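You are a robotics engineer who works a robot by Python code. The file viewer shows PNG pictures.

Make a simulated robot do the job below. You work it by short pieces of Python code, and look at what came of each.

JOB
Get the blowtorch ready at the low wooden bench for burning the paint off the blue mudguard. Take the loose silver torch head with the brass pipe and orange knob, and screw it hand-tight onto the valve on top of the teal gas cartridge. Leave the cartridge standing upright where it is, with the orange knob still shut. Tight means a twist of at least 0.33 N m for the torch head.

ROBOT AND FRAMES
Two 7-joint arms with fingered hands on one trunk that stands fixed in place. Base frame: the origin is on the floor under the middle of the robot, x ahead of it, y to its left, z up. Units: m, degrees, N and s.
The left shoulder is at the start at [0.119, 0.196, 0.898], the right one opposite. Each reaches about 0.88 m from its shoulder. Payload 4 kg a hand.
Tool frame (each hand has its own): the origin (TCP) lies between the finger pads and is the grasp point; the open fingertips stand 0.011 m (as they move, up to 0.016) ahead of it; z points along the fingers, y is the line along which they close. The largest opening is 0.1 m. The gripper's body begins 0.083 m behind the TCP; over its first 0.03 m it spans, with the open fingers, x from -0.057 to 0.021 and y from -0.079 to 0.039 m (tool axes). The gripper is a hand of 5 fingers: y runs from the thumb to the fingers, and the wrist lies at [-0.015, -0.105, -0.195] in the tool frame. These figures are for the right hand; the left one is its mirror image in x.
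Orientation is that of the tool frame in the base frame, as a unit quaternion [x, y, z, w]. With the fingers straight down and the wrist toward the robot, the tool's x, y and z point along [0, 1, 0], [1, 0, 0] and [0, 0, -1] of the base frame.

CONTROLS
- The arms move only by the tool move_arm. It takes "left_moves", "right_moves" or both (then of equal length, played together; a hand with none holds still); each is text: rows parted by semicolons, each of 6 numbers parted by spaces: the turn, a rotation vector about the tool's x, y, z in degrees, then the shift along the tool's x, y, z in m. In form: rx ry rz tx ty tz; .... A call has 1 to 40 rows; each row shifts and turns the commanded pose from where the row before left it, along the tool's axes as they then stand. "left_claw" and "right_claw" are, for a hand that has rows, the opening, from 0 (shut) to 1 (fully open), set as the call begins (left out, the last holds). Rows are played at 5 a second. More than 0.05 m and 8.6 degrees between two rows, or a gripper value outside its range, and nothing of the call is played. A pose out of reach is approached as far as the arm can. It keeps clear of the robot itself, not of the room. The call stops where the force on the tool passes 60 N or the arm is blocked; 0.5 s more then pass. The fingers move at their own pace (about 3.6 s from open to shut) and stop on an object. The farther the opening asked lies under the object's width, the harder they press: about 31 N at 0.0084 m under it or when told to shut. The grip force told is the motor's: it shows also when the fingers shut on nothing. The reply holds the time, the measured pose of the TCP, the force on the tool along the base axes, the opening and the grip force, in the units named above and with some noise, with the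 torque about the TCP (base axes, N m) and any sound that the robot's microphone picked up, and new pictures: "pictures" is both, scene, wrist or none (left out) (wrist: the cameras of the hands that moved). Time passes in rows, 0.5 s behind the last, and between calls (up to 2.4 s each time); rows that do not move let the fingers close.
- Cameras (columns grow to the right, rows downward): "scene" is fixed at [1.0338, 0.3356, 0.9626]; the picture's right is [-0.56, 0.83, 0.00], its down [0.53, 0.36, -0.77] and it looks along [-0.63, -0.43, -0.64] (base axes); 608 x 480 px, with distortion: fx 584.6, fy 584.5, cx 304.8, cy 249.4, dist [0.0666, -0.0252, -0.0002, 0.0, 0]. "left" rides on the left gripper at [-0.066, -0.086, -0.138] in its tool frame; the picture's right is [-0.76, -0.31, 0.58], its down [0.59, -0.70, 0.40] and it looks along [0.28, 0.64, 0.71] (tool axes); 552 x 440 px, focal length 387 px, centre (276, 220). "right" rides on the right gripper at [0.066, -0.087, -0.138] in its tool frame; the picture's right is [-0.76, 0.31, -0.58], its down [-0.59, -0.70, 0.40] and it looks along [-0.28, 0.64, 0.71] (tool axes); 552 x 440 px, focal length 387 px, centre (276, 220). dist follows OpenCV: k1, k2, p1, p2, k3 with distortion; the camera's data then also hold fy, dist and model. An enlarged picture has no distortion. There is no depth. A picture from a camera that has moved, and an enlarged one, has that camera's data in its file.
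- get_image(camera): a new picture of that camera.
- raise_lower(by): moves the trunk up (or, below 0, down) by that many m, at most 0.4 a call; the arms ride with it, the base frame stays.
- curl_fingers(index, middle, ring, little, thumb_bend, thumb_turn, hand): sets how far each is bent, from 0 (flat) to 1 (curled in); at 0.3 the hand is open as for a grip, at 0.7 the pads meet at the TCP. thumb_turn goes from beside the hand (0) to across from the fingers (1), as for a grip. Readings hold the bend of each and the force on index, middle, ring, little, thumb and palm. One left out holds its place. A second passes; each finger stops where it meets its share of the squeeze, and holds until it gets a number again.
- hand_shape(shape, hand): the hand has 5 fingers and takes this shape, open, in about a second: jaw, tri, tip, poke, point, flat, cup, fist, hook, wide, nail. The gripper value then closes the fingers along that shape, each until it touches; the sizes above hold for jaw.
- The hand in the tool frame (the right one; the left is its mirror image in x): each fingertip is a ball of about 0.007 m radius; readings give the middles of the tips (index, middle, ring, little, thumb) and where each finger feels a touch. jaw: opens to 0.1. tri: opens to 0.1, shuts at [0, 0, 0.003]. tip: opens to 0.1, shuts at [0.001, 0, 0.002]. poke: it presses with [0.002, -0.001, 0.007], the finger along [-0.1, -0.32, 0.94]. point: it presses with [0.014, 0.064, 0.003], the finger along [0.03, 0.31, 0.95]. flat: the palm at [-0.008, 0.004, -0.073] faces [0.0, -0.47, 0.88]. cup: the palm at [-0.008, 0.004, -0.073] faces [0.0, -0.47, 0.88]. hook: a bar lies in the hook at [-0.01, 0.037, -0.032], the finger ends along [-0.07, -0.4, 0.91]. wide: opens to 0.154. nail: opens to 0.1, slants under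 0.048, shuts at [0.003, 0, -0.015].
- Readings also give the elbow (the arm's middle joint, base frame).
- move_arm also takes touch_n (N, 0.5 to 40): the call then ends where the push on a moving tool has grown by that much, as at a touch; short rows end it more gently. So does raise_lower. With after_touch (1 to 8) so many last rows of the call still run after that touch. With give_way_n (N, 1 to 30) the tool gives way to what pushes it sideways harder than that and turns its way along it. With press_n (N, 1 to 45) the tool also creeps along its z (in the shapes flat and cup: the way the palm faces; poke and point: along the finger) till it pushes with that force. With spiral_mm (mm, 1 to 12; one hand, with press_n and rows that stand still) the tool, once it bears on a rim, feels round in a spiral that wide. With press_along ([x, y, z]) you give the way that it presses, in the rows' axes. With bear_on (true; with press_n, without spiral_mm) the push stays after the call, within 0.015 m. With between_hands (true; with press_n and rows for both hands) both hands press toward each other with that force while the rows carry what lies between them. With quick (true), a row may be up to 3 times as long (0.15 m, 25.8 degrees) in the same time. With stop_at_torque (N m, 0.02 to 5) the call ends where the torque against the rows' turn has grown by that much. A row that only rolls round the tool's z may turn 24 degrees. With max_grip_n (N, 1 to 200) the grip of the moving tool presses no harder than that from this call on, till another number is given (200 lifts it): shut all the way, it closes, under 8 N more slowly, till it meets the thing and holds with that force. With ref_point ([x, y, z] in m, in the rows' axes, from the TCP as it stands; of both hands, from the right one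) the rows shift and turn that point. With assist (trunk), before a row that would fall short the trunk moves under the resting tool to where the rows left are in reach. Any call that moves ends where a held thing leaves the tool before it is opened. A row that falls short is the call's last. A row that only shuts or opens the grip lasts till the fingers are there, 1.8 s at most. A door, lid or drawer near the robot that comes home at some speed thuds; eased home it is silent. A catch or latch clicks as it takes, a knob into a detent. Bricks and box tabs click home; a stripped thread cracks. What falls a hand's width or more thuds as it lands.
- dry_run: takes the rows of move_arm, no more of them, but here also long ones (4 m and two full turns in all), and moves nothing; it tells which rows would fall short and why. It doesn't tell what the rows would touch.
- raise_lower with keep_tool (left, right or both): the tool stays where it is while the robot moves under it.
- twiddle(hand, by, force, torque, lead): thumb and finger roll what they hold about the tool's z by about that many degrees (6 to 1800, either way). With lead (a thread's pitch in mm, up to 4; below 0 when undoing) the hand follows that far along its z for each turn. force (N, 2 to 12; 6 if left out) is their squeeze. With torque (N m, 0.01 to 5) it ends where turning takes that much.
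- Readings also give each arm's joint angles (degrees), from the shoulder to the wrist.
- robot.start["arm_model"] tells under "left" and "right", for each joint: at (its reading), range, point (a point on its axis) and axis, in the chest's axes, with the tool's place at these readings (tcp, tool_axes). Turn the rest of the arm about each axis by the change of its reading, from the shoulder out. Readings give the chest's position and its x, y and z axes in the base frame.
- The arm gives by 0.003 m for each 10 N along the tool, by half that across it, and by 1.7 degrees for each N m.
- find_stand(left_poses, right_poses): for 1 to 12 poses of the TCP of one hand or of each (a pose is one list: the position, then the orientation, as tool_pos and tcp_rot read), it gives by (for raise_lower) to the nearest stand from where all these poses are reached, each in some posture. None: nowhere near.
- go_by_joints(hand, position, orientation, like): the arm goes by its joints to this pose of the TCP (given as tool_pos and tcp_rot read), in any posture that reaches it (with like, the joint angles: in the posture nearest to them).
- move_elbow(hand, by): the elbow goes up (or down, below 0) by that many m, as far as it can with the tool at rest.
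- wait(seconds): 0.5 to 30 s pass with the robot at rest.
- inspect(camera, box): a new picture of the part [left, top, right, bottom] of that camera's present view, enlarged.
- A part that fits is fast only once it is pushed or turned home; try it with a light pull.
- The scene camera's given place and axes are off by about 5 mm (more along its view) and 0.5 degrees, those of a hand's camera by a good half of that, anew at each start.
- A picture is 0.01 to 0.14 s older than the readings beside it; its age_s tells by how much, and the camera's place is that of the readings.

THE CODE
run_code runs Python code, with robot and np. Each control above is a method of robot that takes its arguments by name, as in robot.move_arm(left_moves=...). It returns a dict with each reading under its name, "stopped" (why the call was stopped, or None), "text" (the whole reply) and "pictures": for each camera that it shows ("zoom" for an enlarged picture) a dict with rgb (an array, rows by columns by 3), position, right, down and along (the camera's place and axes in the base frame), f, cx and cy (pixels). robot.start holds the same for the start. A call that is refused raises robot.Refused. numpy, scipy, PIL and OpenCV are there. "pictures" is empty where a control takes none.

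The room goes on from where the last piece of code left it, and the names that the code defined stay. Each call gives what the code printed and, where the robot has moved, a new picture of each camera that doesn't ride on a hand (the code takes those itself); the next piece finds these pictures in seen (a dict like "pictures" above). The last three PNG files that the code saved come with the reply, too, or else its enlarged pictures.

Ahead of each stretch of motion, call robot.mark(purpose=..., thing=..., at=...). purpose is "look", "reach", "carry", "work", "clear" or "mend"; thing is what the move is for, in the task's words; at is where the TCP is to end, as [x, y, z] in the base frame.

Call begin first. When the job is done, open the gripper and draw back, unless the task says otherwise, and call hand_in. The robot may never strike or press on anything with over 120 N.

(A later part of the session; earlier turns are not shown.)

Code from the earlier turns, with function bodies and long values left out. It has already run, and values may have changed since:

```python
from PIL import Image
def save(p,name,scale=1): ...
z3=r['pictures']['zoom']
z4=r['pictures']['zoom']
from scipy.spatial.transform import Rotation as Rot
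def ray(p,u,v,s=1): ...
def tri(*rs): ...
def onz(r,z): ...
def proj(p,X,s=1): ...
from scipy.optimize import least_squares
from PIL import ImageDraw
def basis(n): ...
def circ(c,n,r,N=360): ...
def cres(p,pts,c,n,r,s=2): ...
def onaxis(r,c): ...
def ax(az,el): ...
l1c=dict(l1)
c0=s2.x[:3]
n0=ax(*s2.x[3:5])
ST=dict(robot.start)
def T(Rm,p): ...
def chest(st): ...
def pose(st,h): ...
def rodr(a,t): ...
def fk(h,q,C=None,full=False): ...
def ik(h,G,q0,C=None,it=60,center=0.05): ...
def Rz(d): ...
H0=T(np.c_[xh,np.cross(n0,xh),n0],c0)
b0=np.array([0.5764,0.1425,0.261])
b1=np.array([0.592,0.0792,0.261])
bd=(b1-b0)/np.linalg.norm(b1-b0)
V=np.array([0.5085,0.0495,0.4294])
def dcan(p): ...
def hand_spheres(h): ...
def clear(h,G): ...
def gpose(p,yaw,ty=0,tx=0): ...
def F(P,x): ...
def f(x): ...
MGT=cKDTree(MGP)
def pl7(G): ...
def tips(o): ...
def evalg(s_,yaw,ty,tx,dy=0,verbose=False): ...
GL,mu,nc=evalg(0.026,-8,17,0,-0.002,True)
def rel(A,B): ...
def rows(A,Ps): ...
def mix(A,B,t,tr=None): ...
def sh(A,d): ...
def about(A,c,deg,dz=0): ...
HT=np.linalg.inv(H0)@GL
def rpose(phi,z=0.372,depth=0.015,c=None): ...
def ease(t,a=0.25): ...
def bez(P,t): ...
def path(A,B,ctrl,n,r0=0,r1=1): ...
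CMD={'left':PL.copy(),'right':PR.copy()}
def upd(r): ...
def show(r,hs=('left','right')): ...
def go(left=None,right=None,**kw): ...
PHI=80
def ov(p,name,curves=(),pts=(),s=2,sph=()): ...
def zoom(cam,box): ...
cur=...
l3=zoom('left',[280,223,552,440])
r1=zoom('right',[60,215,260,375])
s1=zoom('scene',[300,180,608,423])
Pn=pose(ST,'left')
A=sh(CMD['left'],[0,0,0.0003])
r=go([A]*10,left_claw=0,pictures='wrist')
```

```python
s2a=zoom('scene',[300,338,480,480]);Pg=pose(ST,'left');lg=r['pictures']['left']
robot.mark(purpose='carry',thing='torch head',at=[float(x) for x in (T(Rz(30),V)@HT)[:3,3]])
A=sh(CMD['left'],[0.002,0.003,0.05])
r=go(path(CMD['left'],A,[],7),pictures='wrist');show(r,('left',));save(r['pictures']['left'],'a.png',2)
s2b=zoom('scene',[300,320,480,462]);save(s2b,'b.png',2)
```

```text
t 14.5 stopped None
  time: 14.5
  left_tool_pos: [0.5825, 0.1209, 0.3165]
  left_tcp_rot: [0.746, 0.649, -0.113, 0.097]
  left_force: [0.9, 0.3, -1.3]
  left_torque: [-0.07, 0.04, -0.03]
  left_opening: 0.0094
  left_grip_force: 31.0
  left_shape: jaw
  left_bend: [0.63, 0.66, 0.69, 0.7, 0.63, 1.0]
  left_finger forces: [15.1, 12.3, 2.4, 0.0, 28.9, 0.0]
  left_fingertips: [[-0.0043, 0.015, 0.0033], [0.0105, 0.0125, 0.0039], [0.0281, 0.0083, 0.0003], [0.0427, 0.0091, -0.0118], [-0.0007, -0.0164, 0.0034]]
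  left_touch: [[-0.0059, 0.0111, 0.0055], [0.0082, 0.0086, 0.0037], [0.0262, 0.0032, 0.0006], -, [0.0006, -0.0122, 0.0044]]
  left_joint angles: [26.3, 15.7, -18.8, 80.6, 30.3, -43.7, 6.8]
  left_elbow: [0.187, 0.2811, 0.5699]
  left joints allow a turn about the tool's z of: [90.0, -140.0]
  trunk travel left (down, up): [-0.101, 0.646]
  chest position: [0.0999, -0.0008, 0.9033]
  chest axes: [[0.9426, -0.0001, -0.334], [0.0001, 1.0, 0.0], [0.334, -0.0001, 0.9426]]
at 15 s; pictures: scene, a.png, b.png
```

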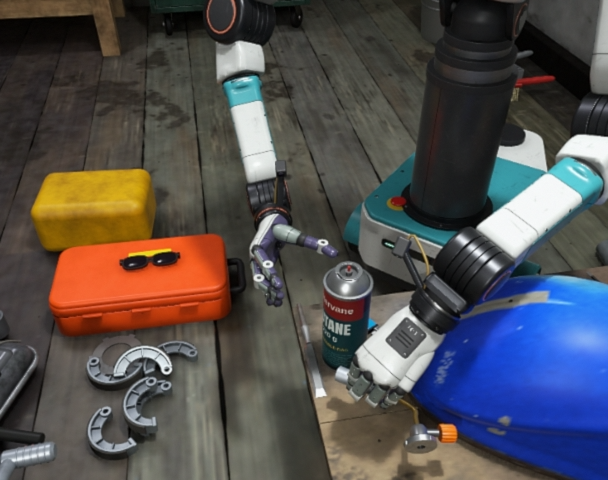

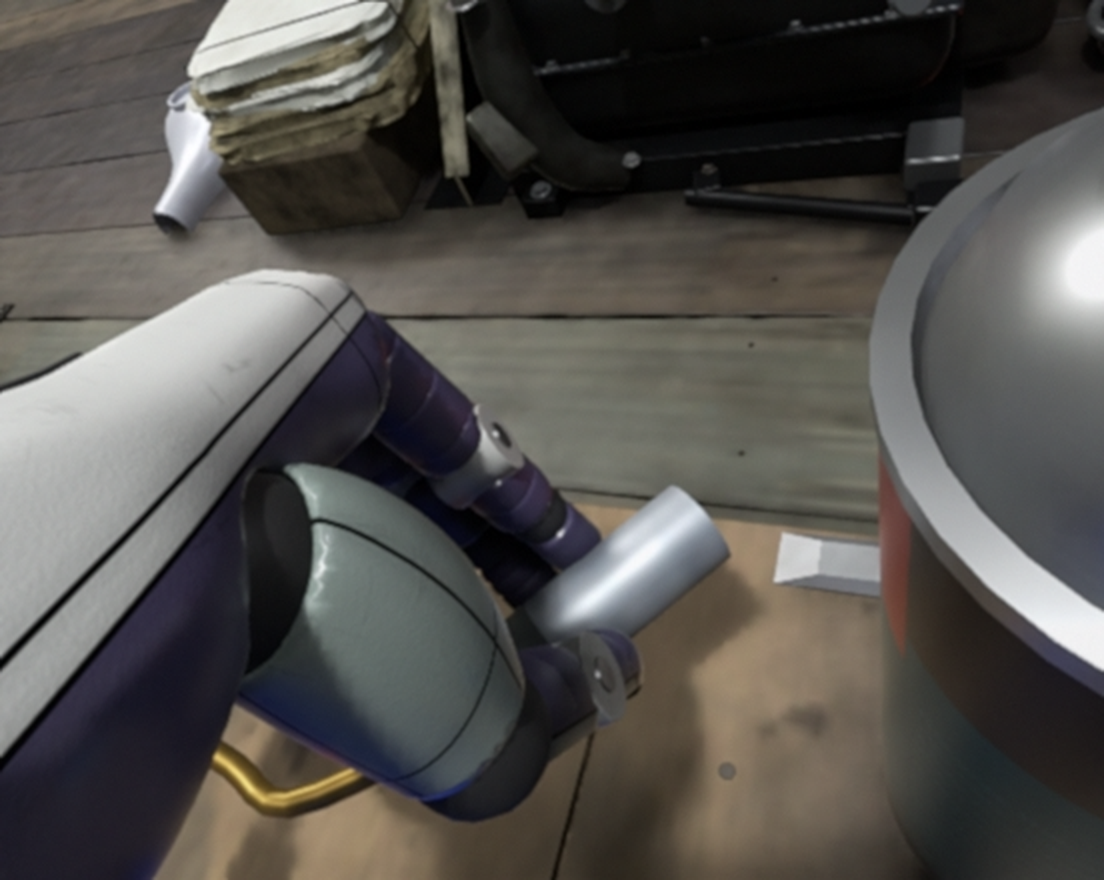

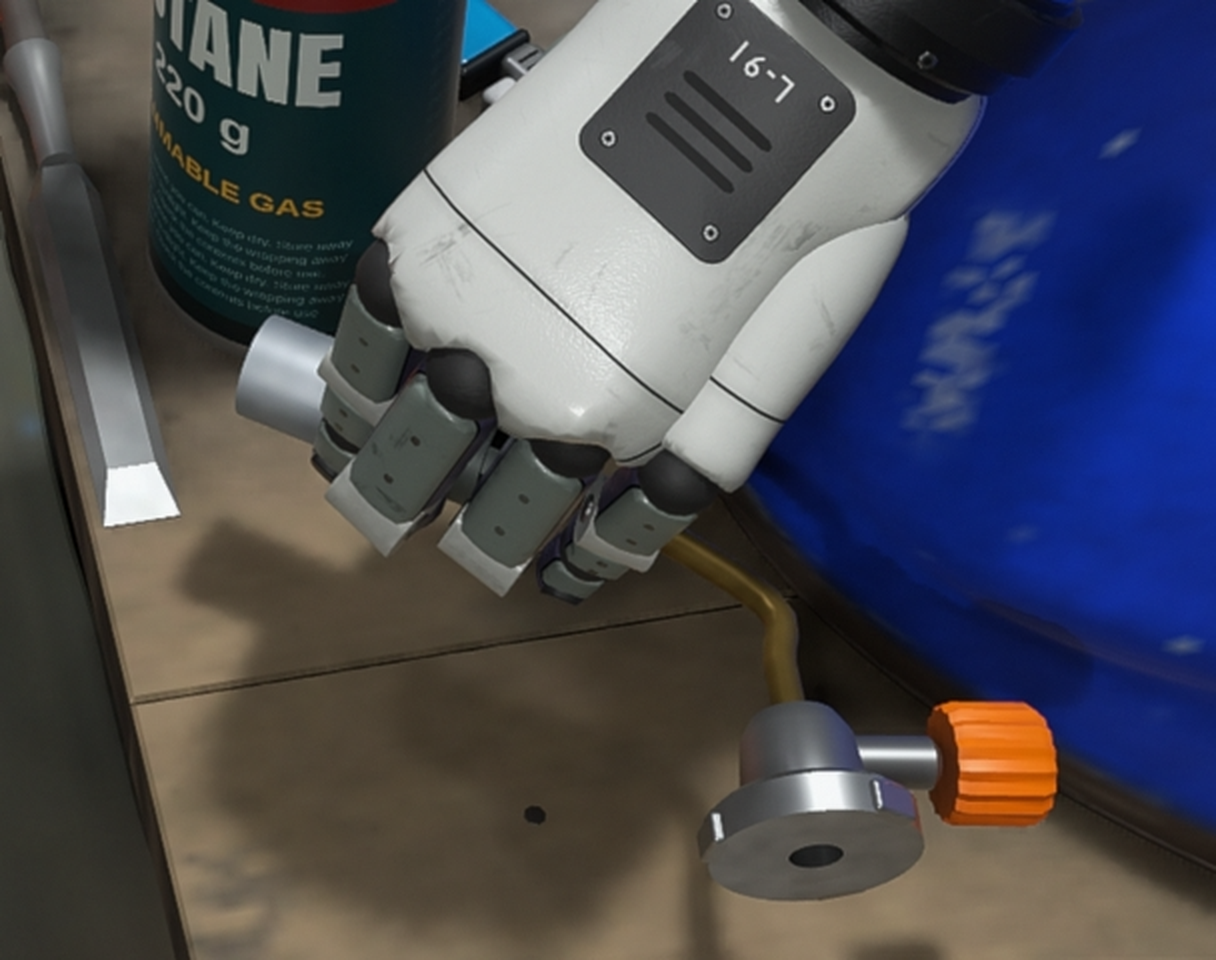

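```python
lh=r['pictures']['left'];Ph=pose(ST,'left')
Hi=np.linalg.inv(H0)
def tf(M,P): return np.atleast_2d(P)@M[:3,:3].T+M[:3,3]
MP={k:tf(Hi,v)[0] for k,v in dict(hole=c0,lA0=tri(ray(z3,663,603,2),ray(l1c,170,412,2))[0],lA1=tri(ray(z3,648,551,2),ray(l1c,209,419,2))[0],lB0=tri(ray(z3,331,703,2),ray(l1c,248,242,2))[0],lB1=tri(ray(z3,315,650,2),ray(l1c,284,245,2))[0],knob=np.array([0.5788,0.2416,0.2658]),bend=np.array([0.5752,0.1932,0.2628]),tip=b1,root=b0).items()}
for k,v_ in MP.items():print(k,v_)
obs=[(s2b,'hole',(816,856)),(s2b,'lA0',(880,807)),(s2b,'lA1',(876,782)),(s2b,'lB0',(718,838)),(s2b,'lB1',(717,815)),(s2b,'knob',(992,763)),(s2b,'bend',(776,613)),(s2b,'tip',(255,363)),(lh,'tip',(700,521)),(lh,'bend',(278,802))]
def dT(x): return T(Rot.from_rotvec(x[:3]).as_matrix(),x[3:6])
Hg=Ph@np.linalg.inv(HT)
fe=[(706,860),(730,886),(780,899),(840,895),(890,877),(920,850),(760,820),(820,809)]
def f(x):
    Hh=Hg@dT(x);return np.r_[np.concatenate([proj(p,tf(Hh,MP[k]),2)[0]-q for p,k,q in obs]),2*cres(s2b,fe,Hh[:3,3],Hh[:3,2],0.0194)]
s=least_squares(f,np.zeros(6));Hh=Hg@dT(s.x);print(Hh,s.fun.round(1));HT1=np.linalg.inv(Hh)@Ph;print(HT1)
def hclear(G,HTx):
    Hh=G@np.linalg.inv(HTx);S=[('hole',0.021),('knob',0.017),('bend',0.004),('tip',0.011),('root',0.011)]
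    return min((round(dcan(tf(Hh,MP[k])[0])-r_,3),k) for k,r_ in S),min((round(MGT.query(tf(Hh,MP[k])[0])[0]-r_,3),k) for k,r_ in S),Hh[:3,3]
for psi in (25,30,35,40):
    E=T(Rz(psi),V+[0,0,0.025])@HT1
    A=CMD['left'];pL=path(A,E,[A[:3,3]+[0,0,0.17],E[:3,3]+[0.02,0.01,0.07]],24,0.2,0.9)
    print(psi,robot.dry_run(left_moves=rows(A,pL+[sh(E,[0,0,-0.025])]+[about(E,V,-d,-0.025) for d in range(10,150,10)]))['text'])
for G in pL: print(G[:3,3],hclear(G,HT1),clear('left',G))
```

```text
hole [0. 0. 0.]
lA0 [-0.0092  0.0181  0.0006]
lA1 [-0.0093  0.0178  0.0054]
lB0 [0.0184 0.0076 0.0006]
lB1 [0.0186 0.0077 0.0053]
knob [-0.0358 -0.0051  0.018 ]
bend [-0.0031 -0.0122  0.0533]
tip [ 0.0913 -0.0216  0.1188]
root [ 0.0346 -0.0179  0.0868]
[[ 0.5921  0.1331 -0.7948  0.6257]
 [-0.805   0.051  -0.5911  0.2281]
 [-0.0382  0.9898  0.1373  0.3188]
 [ 0.      0.      0.      1.    ]] [-0.2 -1.9 -1.2 -2.  -2.2 -2.4 -0.5  0.3 -4.6 -2.3 -2.8 -1.3  0.7 -0.5  3.6 -0.4 10.6 -5.4 -0.6 -3.1 -4.9  4.9 -0.3 -1.3  2.5  4.6 -1.1  1.6]
[[-0.6725  0.6981  0.2458  0.0608]
 [-0.2257  0.1228 -0.9664 -0.0135]
 [-0.7048 -0.7054  0.0749  0.0974]
 [ 0.      0.      0.      1.    ]]
25 every row is in reach
left fingertips at the last pose, as now bent (base frame): [[0.462, -0.013, 0.519], [0.463, -0.001, 0.511], [0.47, 0.014, 0.501], [0.482, 0.021, 0.489], [0.469, 0.01, 0.538]]
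30 every row is in reach
left fingertips at the last pose, as now bent (base frame): [[0.468, -0.017, 0.519], [0.468, -0.005, 0.511], [0.473, 0.011, 0.501], [0.485, 0.019, 0.489], [0.472, 0.007, 0.538]]
35 every row is in reach
left fingertips at the last pose, as now bent (base frame): [[0.473, -0.02, 0.519], [0.473, -0.008, 0.511], [0.476, 0.008, 0.501], [0.488, 0.018, 0.489], [0.476, 0.004, 0.539]]
40 every row is in reach
left fingertips at the last pose, as now bent (base frame): [[0.48, -0.022, 0.519], [0.478, -0.01, 0.511], [0.48, 0.005, 0.501], [0.491, 0.016, 0.489], [0.48, 0.002, 0.539]]
[0.5834 0.12   0.3194] ((np.float64(0.036), 'tip'), (0.039, 'knob'), array([0.6266, 0.2272, 0.3216])) ((0.042, 'thumbm'), (0.056, 'palm'))
[0.5834 0.12   0.3264] ((np.float64(0.036), 'tip'), (0.04, 'knob'), array([0.6266, 0.2271, 0.3287])) ((0.042, 'thumbm'), (0.061, 'thumbm'))
[0.5834 0.1198 0.3381] ((np.float64(0.036), 'tip'), (0.044, 'knob'), array([0.6266, 0.227 , 0.3403])) ((0.042, 'thumbm'), (0.067, 'thumbm'))
[0.5834 0.1195 0.3541] ((np.float64(0.036), 'tip'), (0.049, 'knob'), array([0.6266, 0.2267, 0.3564])) ((0.042, 'thumbm'), (0.078, 'thumbm'))
[0.5834 0.1188 0.3743] ((np.float64(0.036), 'tip'), (0.058, 'knob'), array([0.6266, 0.226 , 0.3766])) ((0.042, 'thumbm'), (0.092, 'thumbm'))
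[0.5833 0.1176 0.3983] ((np.float64(0.035), 'tip'), (0.07, 'knob'), array([0.6265, 0.2248, 0.4005])) ((0.05, 'thumbm'), (0.109, 'thumbm'))
[0.5832 0.1159 0.4233] ((np.float64(0.037), 'tip'), (0.076, 'knob'), array([0.6218, 0.2248, 0.4199])) ((0.063, 'thumbm'), (0.128, 'thumbm'))
[0.583  0.1138 0.4469] ((np.float64(0.052), 'tip'), (0.071, 'knob'), array([0.6097, 0.2249, 0.4294])) ((0.074, 'thumbm'), (0.142, 'palm'))
[0.5827 0.1114 0.469 ] ((np.float64(0.069), 'tip'), (0.069, 'knob'), array([0.5973, 0.2216, 0.4373])) ((0.088, 'thumbm'), (0.151, 'palm'))
[0.5823 0.1087 0.4894] ((np.float64(0.078), 'root'), (0.069, 'knob'), array([0.5848, 0.215 , 0.4441])) ((0.102, 'thumbm'), (0.158, 'palm'))
[0.5818 0.1059 0.5079] ((np.float64(0.082), 'root'), (0.072, 'knob'), array([0.5726, 0.2053, 0.4497])) ((0.116, 'thumbm'), (0.165, 'palm2'))
[0.5811 0.1029 0.5244] ((np.float64(0.087), 'root'), (0.079, 'knob'), array([0.5609, 0.1927, 0.4545])) ((0.128, 'thumbm'), (0.168, 'palm2'))
[0.5802 0.0998 0.5386] ((np.float64(0.079), 'knob'), (0.089, 'knob'), array([0.5501, 0.1775, 0.4586])) ((0.139, 'thumbm'), (0.169, 'palm2'))
[0.579  0.0966 0.5505] ((np.float64(0.065), 'knob'), (0.102, 'hole'), array([0.5404, 0.1601, 0.462 ])) ((0.141, 'palm2'), (0.169, 'palm2'))
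[0.5777 0.0935 0.5598] ((np.float64(0.049), 'knob'), (0.111, 'hole'), array([0.532 , 0.141 , 0.4649])) ((0.136, 'palm2'), (0.169, 'palm2'))
[0.5761 0.0905 0.5663] ((np.float64(0.036), 'knob'), (0.121, 'hole'), array([0.5251, 0.1206, 0.4671])) ((0.13, 'palm2'), (0.168, 'palm2'))
[0.5743 0.0876 0.57  ] ((np.float64(0.028), 'hole'), (0.133, 'hole'), array([0.5197, 0.0995, 0.4688])) ((0.121, 'palm2'), (0.167, 'palm2'))
[0.5721 0.0848 0.5705] ((np.float64(0.018), 'hole'), (0.146, 'hole'), array([0.5161, 0.0782, 0.4696])) ((0.11, 'palm2'), (0.165, 'palm2'))
[0.5699 0.0825 0.5681] ((np.float64(0.017), 'hole'), (0.158, 'hole'), array([0.5142, 0.0589, 0.4696])) ((0.099, 'palm2'), (0.162, 'palm2'))
[0.5678 0.0808 0.564 ] ((np.float64(0.014), 'hole'), (0.16, 'hole'), array([0.5126, 0.0521, 0.4667])) ((0.093, 'palm2'), (0.159, 'palm2'))
[0.5661 0.0796 0.5595] ((np.float64(0.009), 'hole'), (0.158, 'hole'), array([0.5109, 0.0509, 0.4621])) ((0.088, 'palm2'), (0.156, 'palm2'))
[0.5648 0.0788 0.5555] ((np.float64(0.005), 'hole'), (0.155, 'hole'), array([0.5096, 0.0501, 0.4581])) ((0.084, 'palm2'), (0.153, 'palm2'))
[0.564  0.0784 0.5527] ((np.float64(0.002), 'hole'), (0.153, 'hole'), array([0.5088, 0.0496, 0.4554])) ((0.082, 'palm2'), (0.15, 'palm2'))
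[0.5637 0.0783 0.5518] ((np.float64(0.001), 'hole'), (0.153, 'hole'), array([0.5085, 0.0495, 0.4544])) ((0.081, 'palm2'), (0.15, 'palm2'))
at 15 s; pictures: scene
```

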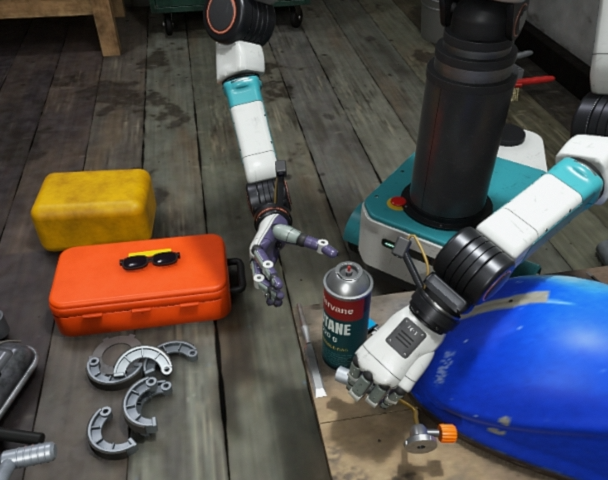

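```python
X,e_=tri(ray(r1,228,317,2),ray(z4,593,254,2));print(X,e_)
V=np.array([X[0],X[1],X[2]-0.0063]);print(V)
print([tri(ray(r1,228,317,2),ray(z4,593,254,2))],proj(r1,circ([V[0],V[1],V[2]-0.0207],[0,0,1],0.0345),2).min(0),proj(l3,circ([V[0],V[1],V[2]-0.0207],[0,0,1],0.0345),2).min(0))
for psi in (40,45,50):
    E=T(Rz(psi),V+[0,0,0.025])@HT1
    A=CMD['left'];pL=path(A,E,[A[:3,3]+[0,0,0.17],E[:3,3]+[0.02,0.01,0.07]],24,0.2,0.9)
    print(psi,robot.dry_run(left_moves=rows(A,pL+[sh(E,[0,0,-0.025])]+[about(E,V,-d,-0.025) for d in range(15,200,15)]))['text'].split('\n')[0])
```

```text
[0.5092 0.0487 0.4349] [0.0011, 0.0011]
[0.5092 0.0487 0.4286]
[(array([0.5092, 0.0487, 0.4349]), [0.0011, 0.0011])] [231.325  192.4444] [ 672.6943 -227.5023]
40 left hand would fall short: row 36, 37, 38 (row 36: joint 6 at its end (1 is at the shoulder); short by 0.011 m and 10.0 degrees; the last pose is in reach with the trunk moved by -0.1 m; with assist the robot looks for a place from which the rows are in reach)
45 left hand would fall short: row 36, 37, 38 (row 36: joint 6 at its end (1 is at the shoulder); short by 0.005 m and 6.0 degrees; the last pose is in reach with the trunk moved by -0.1 m; with assist the robot looks for a place from which the rows are in reach)
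50 left hand would fall short: row 37, 38 (row 37: joint 3, 6 at its end (1 is at the shoulder); short by 0.015 m and 15.0 degrees; the last pose is in reach with the trunk moved by -0.1 m; with assist the robot looks for a place from which the rows are in reach)
at 15 s; pictures: scene
```

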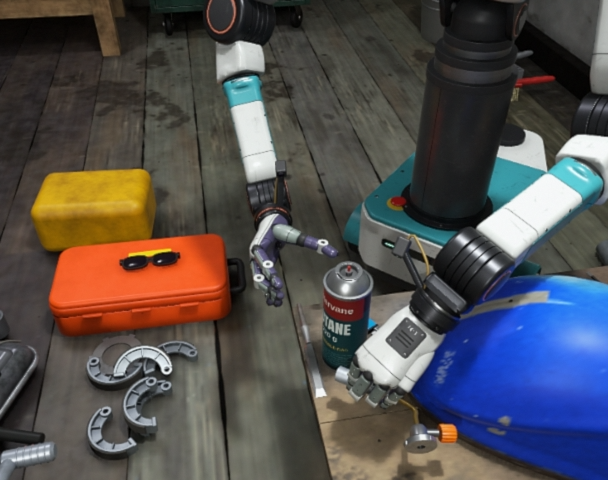

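```python
V=np.array([0.5108,0.0512,0.428]);PSI=45
E=T(Rz(PSI),V+[0,0,0.024])@HT1
A=CMD['left'];pL=path(A,E,[A[:3,3]+[0,0,0.17],E[:3,3]+[0.02,0.01,0.07]],24,0.2,0.9)
GR=rpose(PHI,z=0.372,depth=0.013);pR=[CMD['right']]*4+path(CMD['right'],GR,[],14)+[GR]*6
d=robot.dry_run(left_moves=rows(A,pL),right_moves=rows(CMD['right'],pR));print(d['text'])
if 'every row' in d['text']:
    robot.mark(purpose='carry',thing='torch head',at=[float(x) for x in E[:3,3]-[0,0,0.024]])
    r=go(pL,pR,pictures='wrist');show(r);P2=r['pictures']
    Image.fromarray(np.hstack([P2['left']['rgb'],P2['right']['rgb']])).save('w.png')
    s3=zoom('scene',[270,170,460,320]);save(s3,'b.png',2)
    r2=zoom('right',[40,100,266,280]);save(r2,'c.png',2)
```

```text
every row is in reach
left fingertips at the last pose, as now bent (base frame): [[0.572, 0.093, 0.541], [0.567, 0.082, 0.534], [0.556, 0.071, 0.523], [0.542, 0.068, 0.511], [0.558, 0.074, 0.561]]
right fingertips at the last pose, as now bent (base frame): [[0.566, 0.054, 0.379], [0.569, 0.058, 0.362], [0.568, 0.054, 0.345], [0.561, 0.034, 0.33], [0.456, 0.077, 0.373]]
Traceback (most recent call last):
  File "code22", line 9, in <module>
    r=go(pL,pR,pictures='wrist');show(r);P2=r['pictures']
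  File "code15", line 25, in go
    r=robot.move_arm(**a,**kw);upd(r)
Refused: row 8 steps farther than a row can; nothing moved
at 15 s; pictures: scene
```

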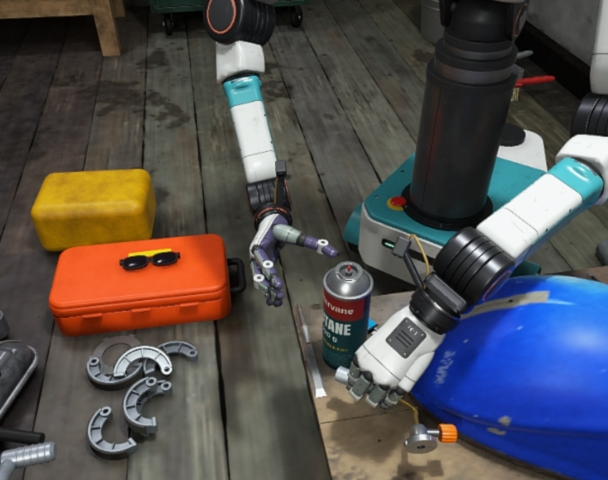

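```python
pL=path(A,E,[A[:3,3]+[0,0,0.17],E[:3,3]+[0.02,0.01,0.07]],30,0.18,0.92)
pR=[CMD['right']]*6+path(CMD['right'],GR,[],18)+[GR]*6
print(max(np.linalg.norm(rel(a_,b_)[:3]) for a_,b_ in zip([A]+pL[:-1],pL)))
r=go(pL,pR,pictures='wrist');show(r);P2=r['pictures']
Image.fromarray(np.hstack([P2['left']['rgb'],P2['right']['rgb']])).save('w.png')
s3=zoom('scene',[270,170,460,320]);save(s3,'b.png',2)
r2=zoom('right',[40,100,266,280]);save(r2,'c.png',2)
```

```text
7.350620176650896
t 20.0 stopped stopped in row 20 (left hand): the held thing left the tool; the commanded pose is now the measured one
  time: 20.0
  left_tool_pos: [0.575, 0.0962, 0.5601]
  left_tcp_rot: [0.212, 0.76, -0.385, 0.479]
  left_force: [0.1, 0.4, -0.9]
  left_torque: [-0.02, 0.0, 0.03]
  left_opening: 0.0
  left_grip_force: 22.5
  left_shape: jaw
  left_bend: [0.72, 0.71, 0.73, 0.71, 0.78, 1.0]
  left_finger forces: [0.0, 0.0, 0.1, 0.0, 0.1, 0.0]
  left_fingertips: [[-0.0072, 0.0022, 0.0003], [0.0123, 0.0039, 0.0038], [0.0266, 0.0006, -0.0017], [0.0428, 0.0041, -0.012], [0.002, 0.0069, -0.0036]]
  left_joint angles: [11.4, 22.5, -17.7, 121.8, 5.1, -42.1, 115.3]
  left_elbow: [0.1017, 0.3187, 0.5749]
  right_tool_pos: [0.5083, 0.0461, 0.3719]
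  right_tcp_rot: [0.543, 0.454, 0.541, -0.454]
  right_force: [-0.6, -0.8, -0.4]
  right_torque: [0.02, 0.01, -0.01]
  right_opening: 0.1
  right_grip_force: 0.0
  right_shape: jaw
  right_bend: [0.3, 0.3, 0.3, 0.3, 0.3, 0.98]
  right_finger forces: [0.1, 0.0, 0.1, 0.0, 0.1, 0.1]
  right_fingertips: [[0.0057, 0.0544, 0.0004], [-0.0106, 0.0576, 0.0039], [-0.0277, 0.0578, -0.0004], [-0.0429, 0.0534, -0.0213], [0.0003, -0.0581, 0.0028]]
  right_joint angles: [40.3, 22.4, -81.5, 61.2, 54.1, 44.6, 75.0]
  right_elbow: [0.239, -0.3018, 0.5915]
  left joints allow a turn about the tool's z of: [330.0, -120.0]
  right joints allow a turn about the tool's z of: [160.0, -30.0]
  trunk travel left (down, up): [-0.101, 0.646]
  chest position: [0.0997, -0.0008, 0.9036]
  chest axes: [[0.9427, -0.0001, -0.3336], [0.0001, 1.0, 0.0], [0.3336, 0.0, 0.9427]]
  heard: thud
  stopped in row 20 (left hand): the held thing left the tool; the commanded pose is now the measured one
at 21 s; pictures: scene, w.png, b.png, c.png
```

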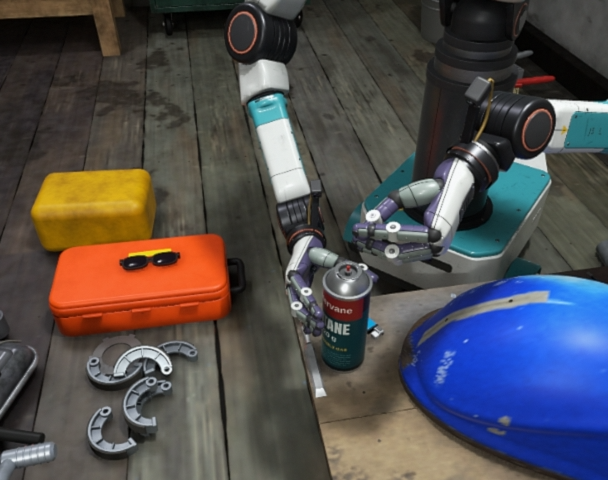

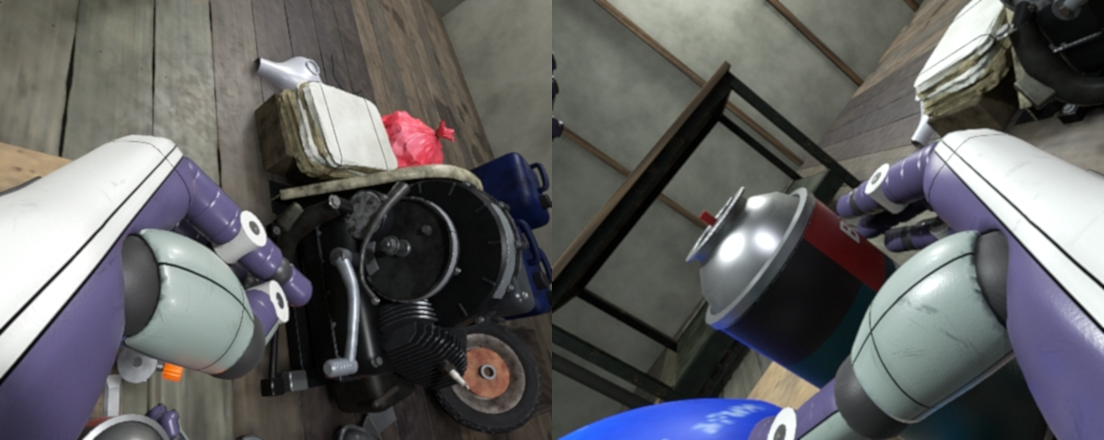

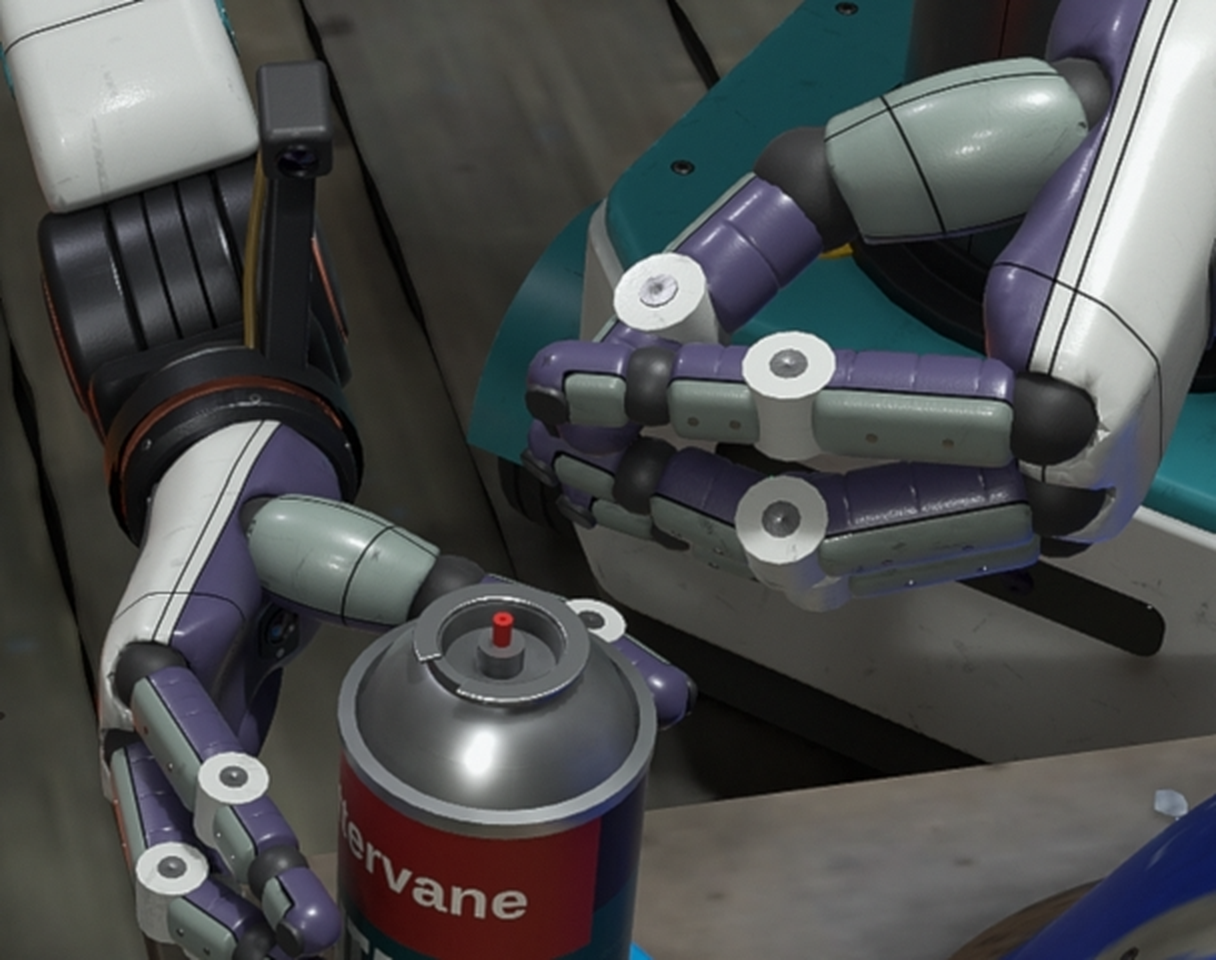

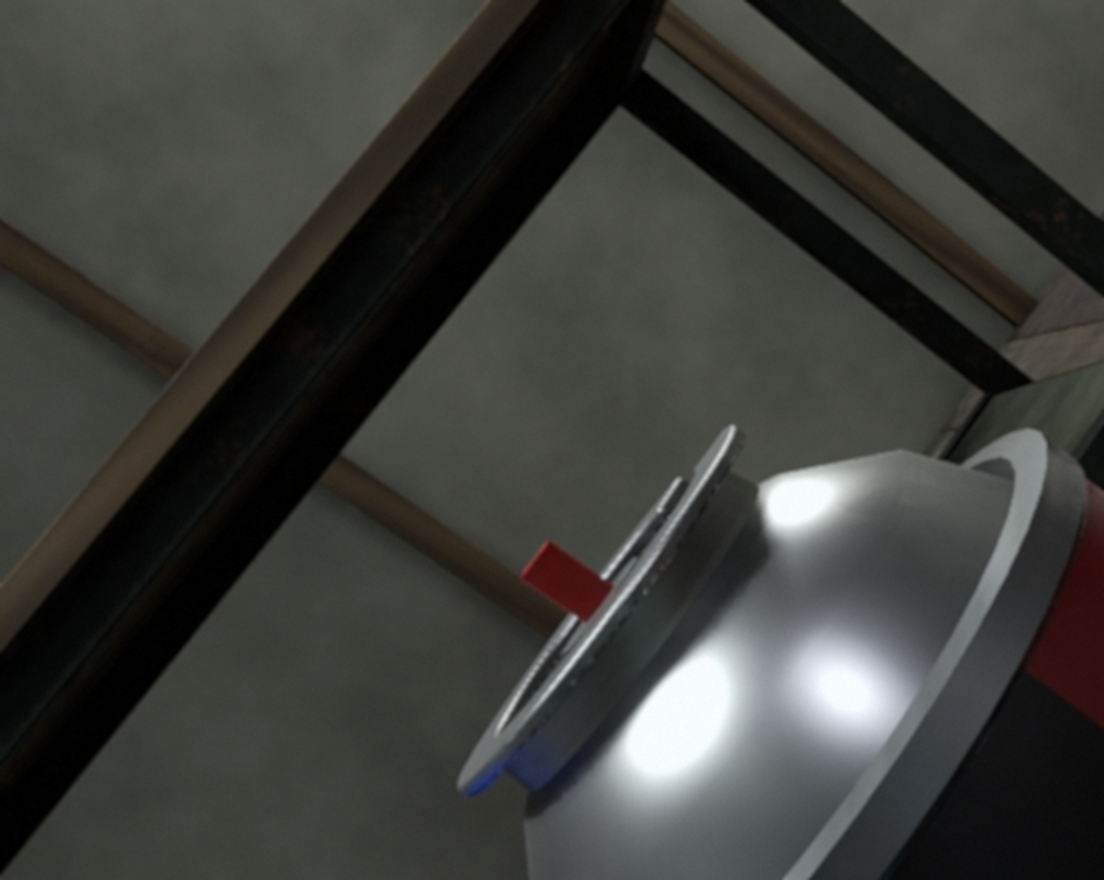

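```python
l4=zoom('left',[90,320,240,440]);save(l4,'a.png',2)
s4=zoom('scene',[240,340,418,480]);save(s4,'b.png',2)
r3=zoom('right',[276,220,552,440]);save(r3,'c.png',2)
for z in (0.015,0.26):print(onz(ray(P2['left'],137,367),z),onz(ray(P2['left'],172,372),z))
print(P2['left']['position'])
```

```text
[ 0.697  -0.0126  0.015 ] [ 0.7331 -0.0661  0.015 ]
[0.6133 0.0484 0.26  ] [0.6362 0.0145 0.26  ]
[0.4676 0.1545 0.6862]
at 21 s; pictures: a.png, b.png, c.png
```

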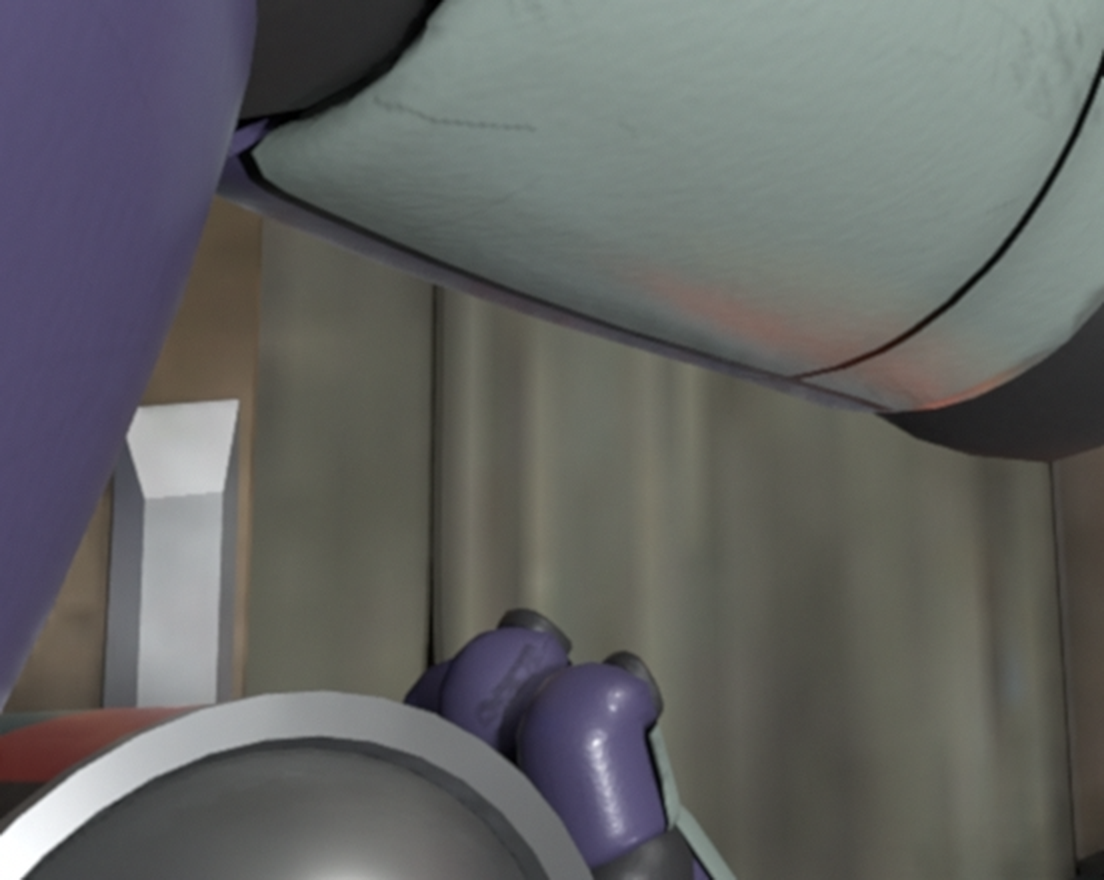

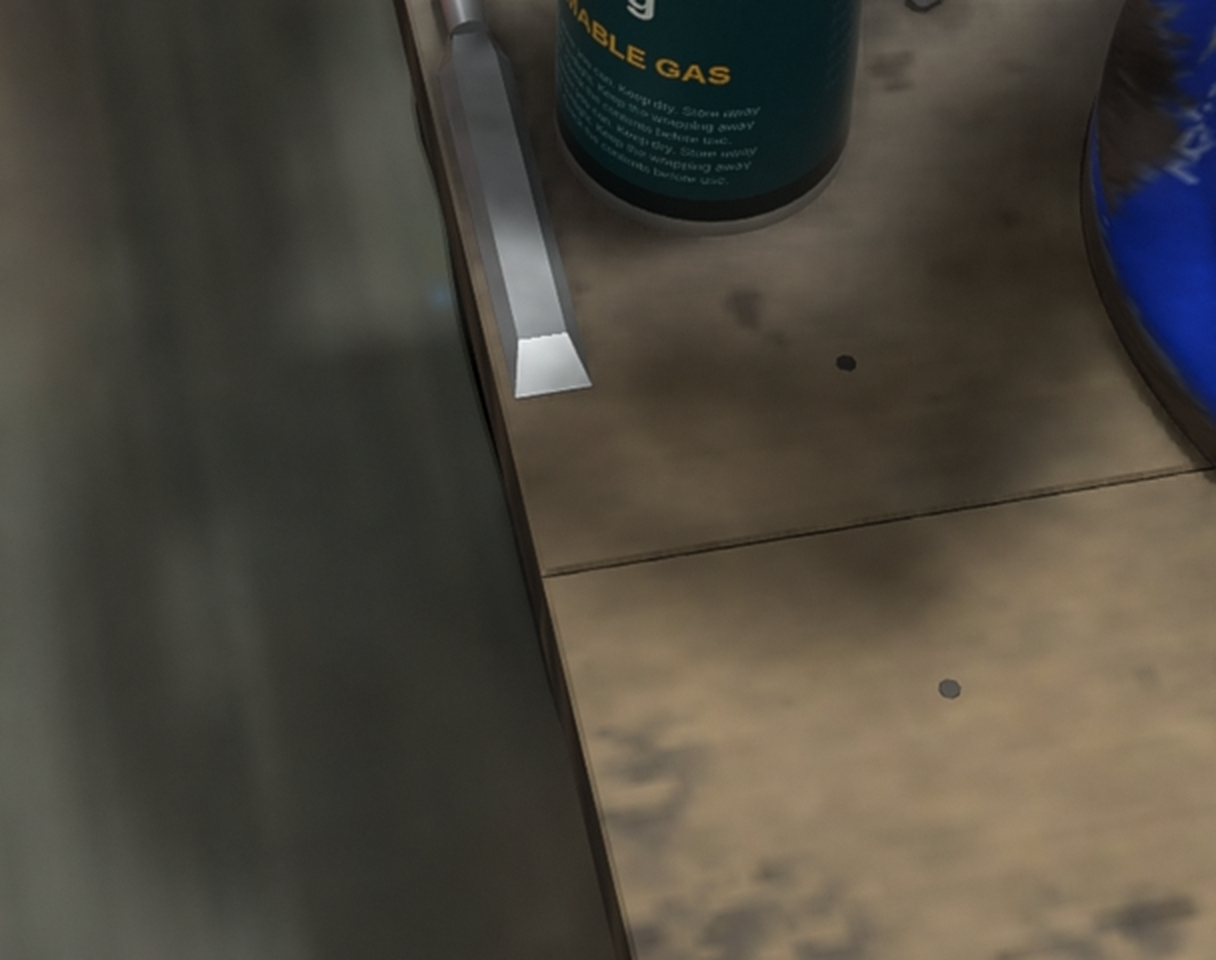

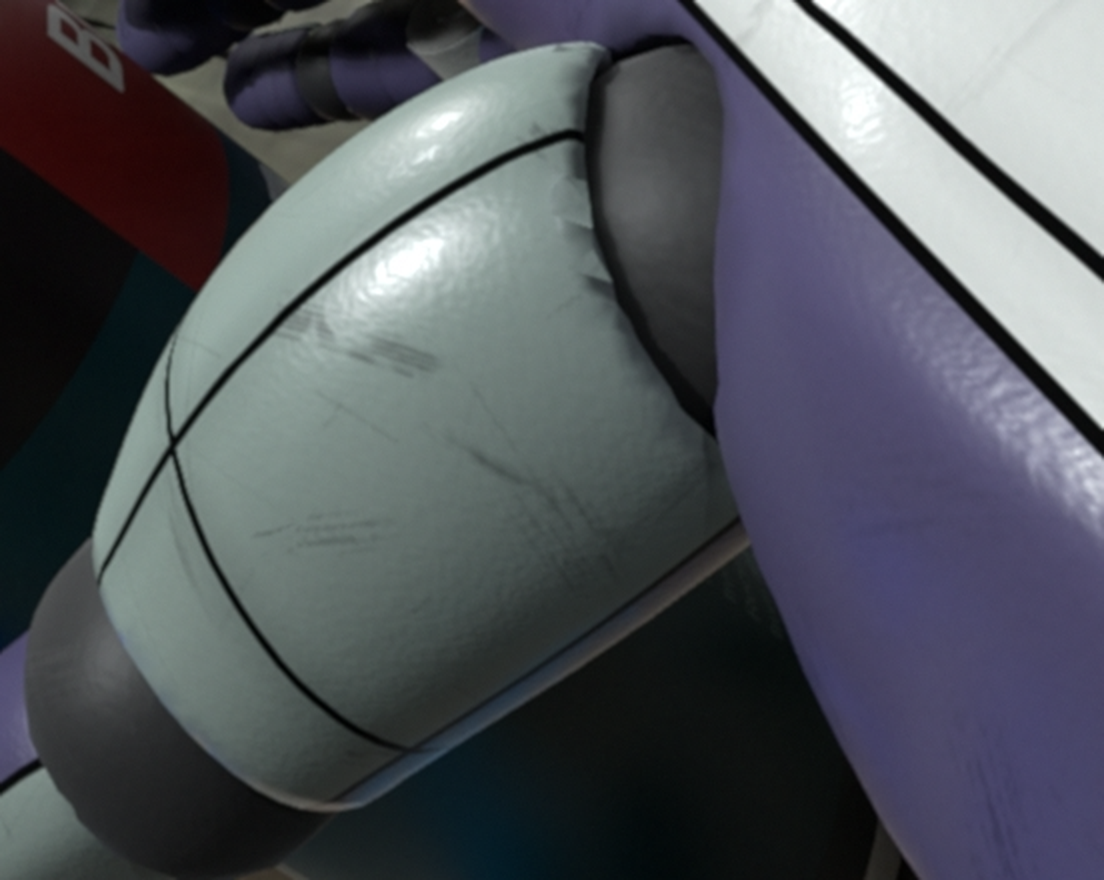

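```python
Lc=robot.get_image(camera='left')['pictures']['left'];save(Lc,'a.png',2)
Image.fromarray(P2['left']['rgb'][320:440,80:230]).resize((900,720),Image.LANCZOS).save('b.png')
Sc=robot.get_image(camera='scene')['pictures']['scene'];save(Sc,'c.png',2)
for p in ([0.45,-0.2],[0.55,-0.1],[0.62,-0.03],[0.7,0.0]):
    for yaw,tx in ((20,0),(20,-20),(20,-35)):
        print(p,yaw,tx,robot.find_stand(right_poses=[pl7(gpose([p[0],p[1],0.015],yaw,0,tx))])['text'])
```

```text
[0.45, -0.2] 20 0 by: -0.1
[0.45, -0.2] 20 -20 by: None
[0.45, -0.2] 20 -35 by: None
[0.55, -0.1] 20 0 by: None
[0.55, -0.1] 20 -20 by: None
[0.55, -0.1] 20 -35 by: None
[0.62, -0.03] 20 0 by: None
[0.62, -0.03] 20 -20 by: None
[0.62, -0.03] 20 -35 by: None
[0.7, 0.0] 20 0 by: None
[0.7, 0.0] 20 -20 by: None
[0.7, 0.0] 20 -35 by: None
at 21 s; pictures: scene, a.png, b.png, c.png
```

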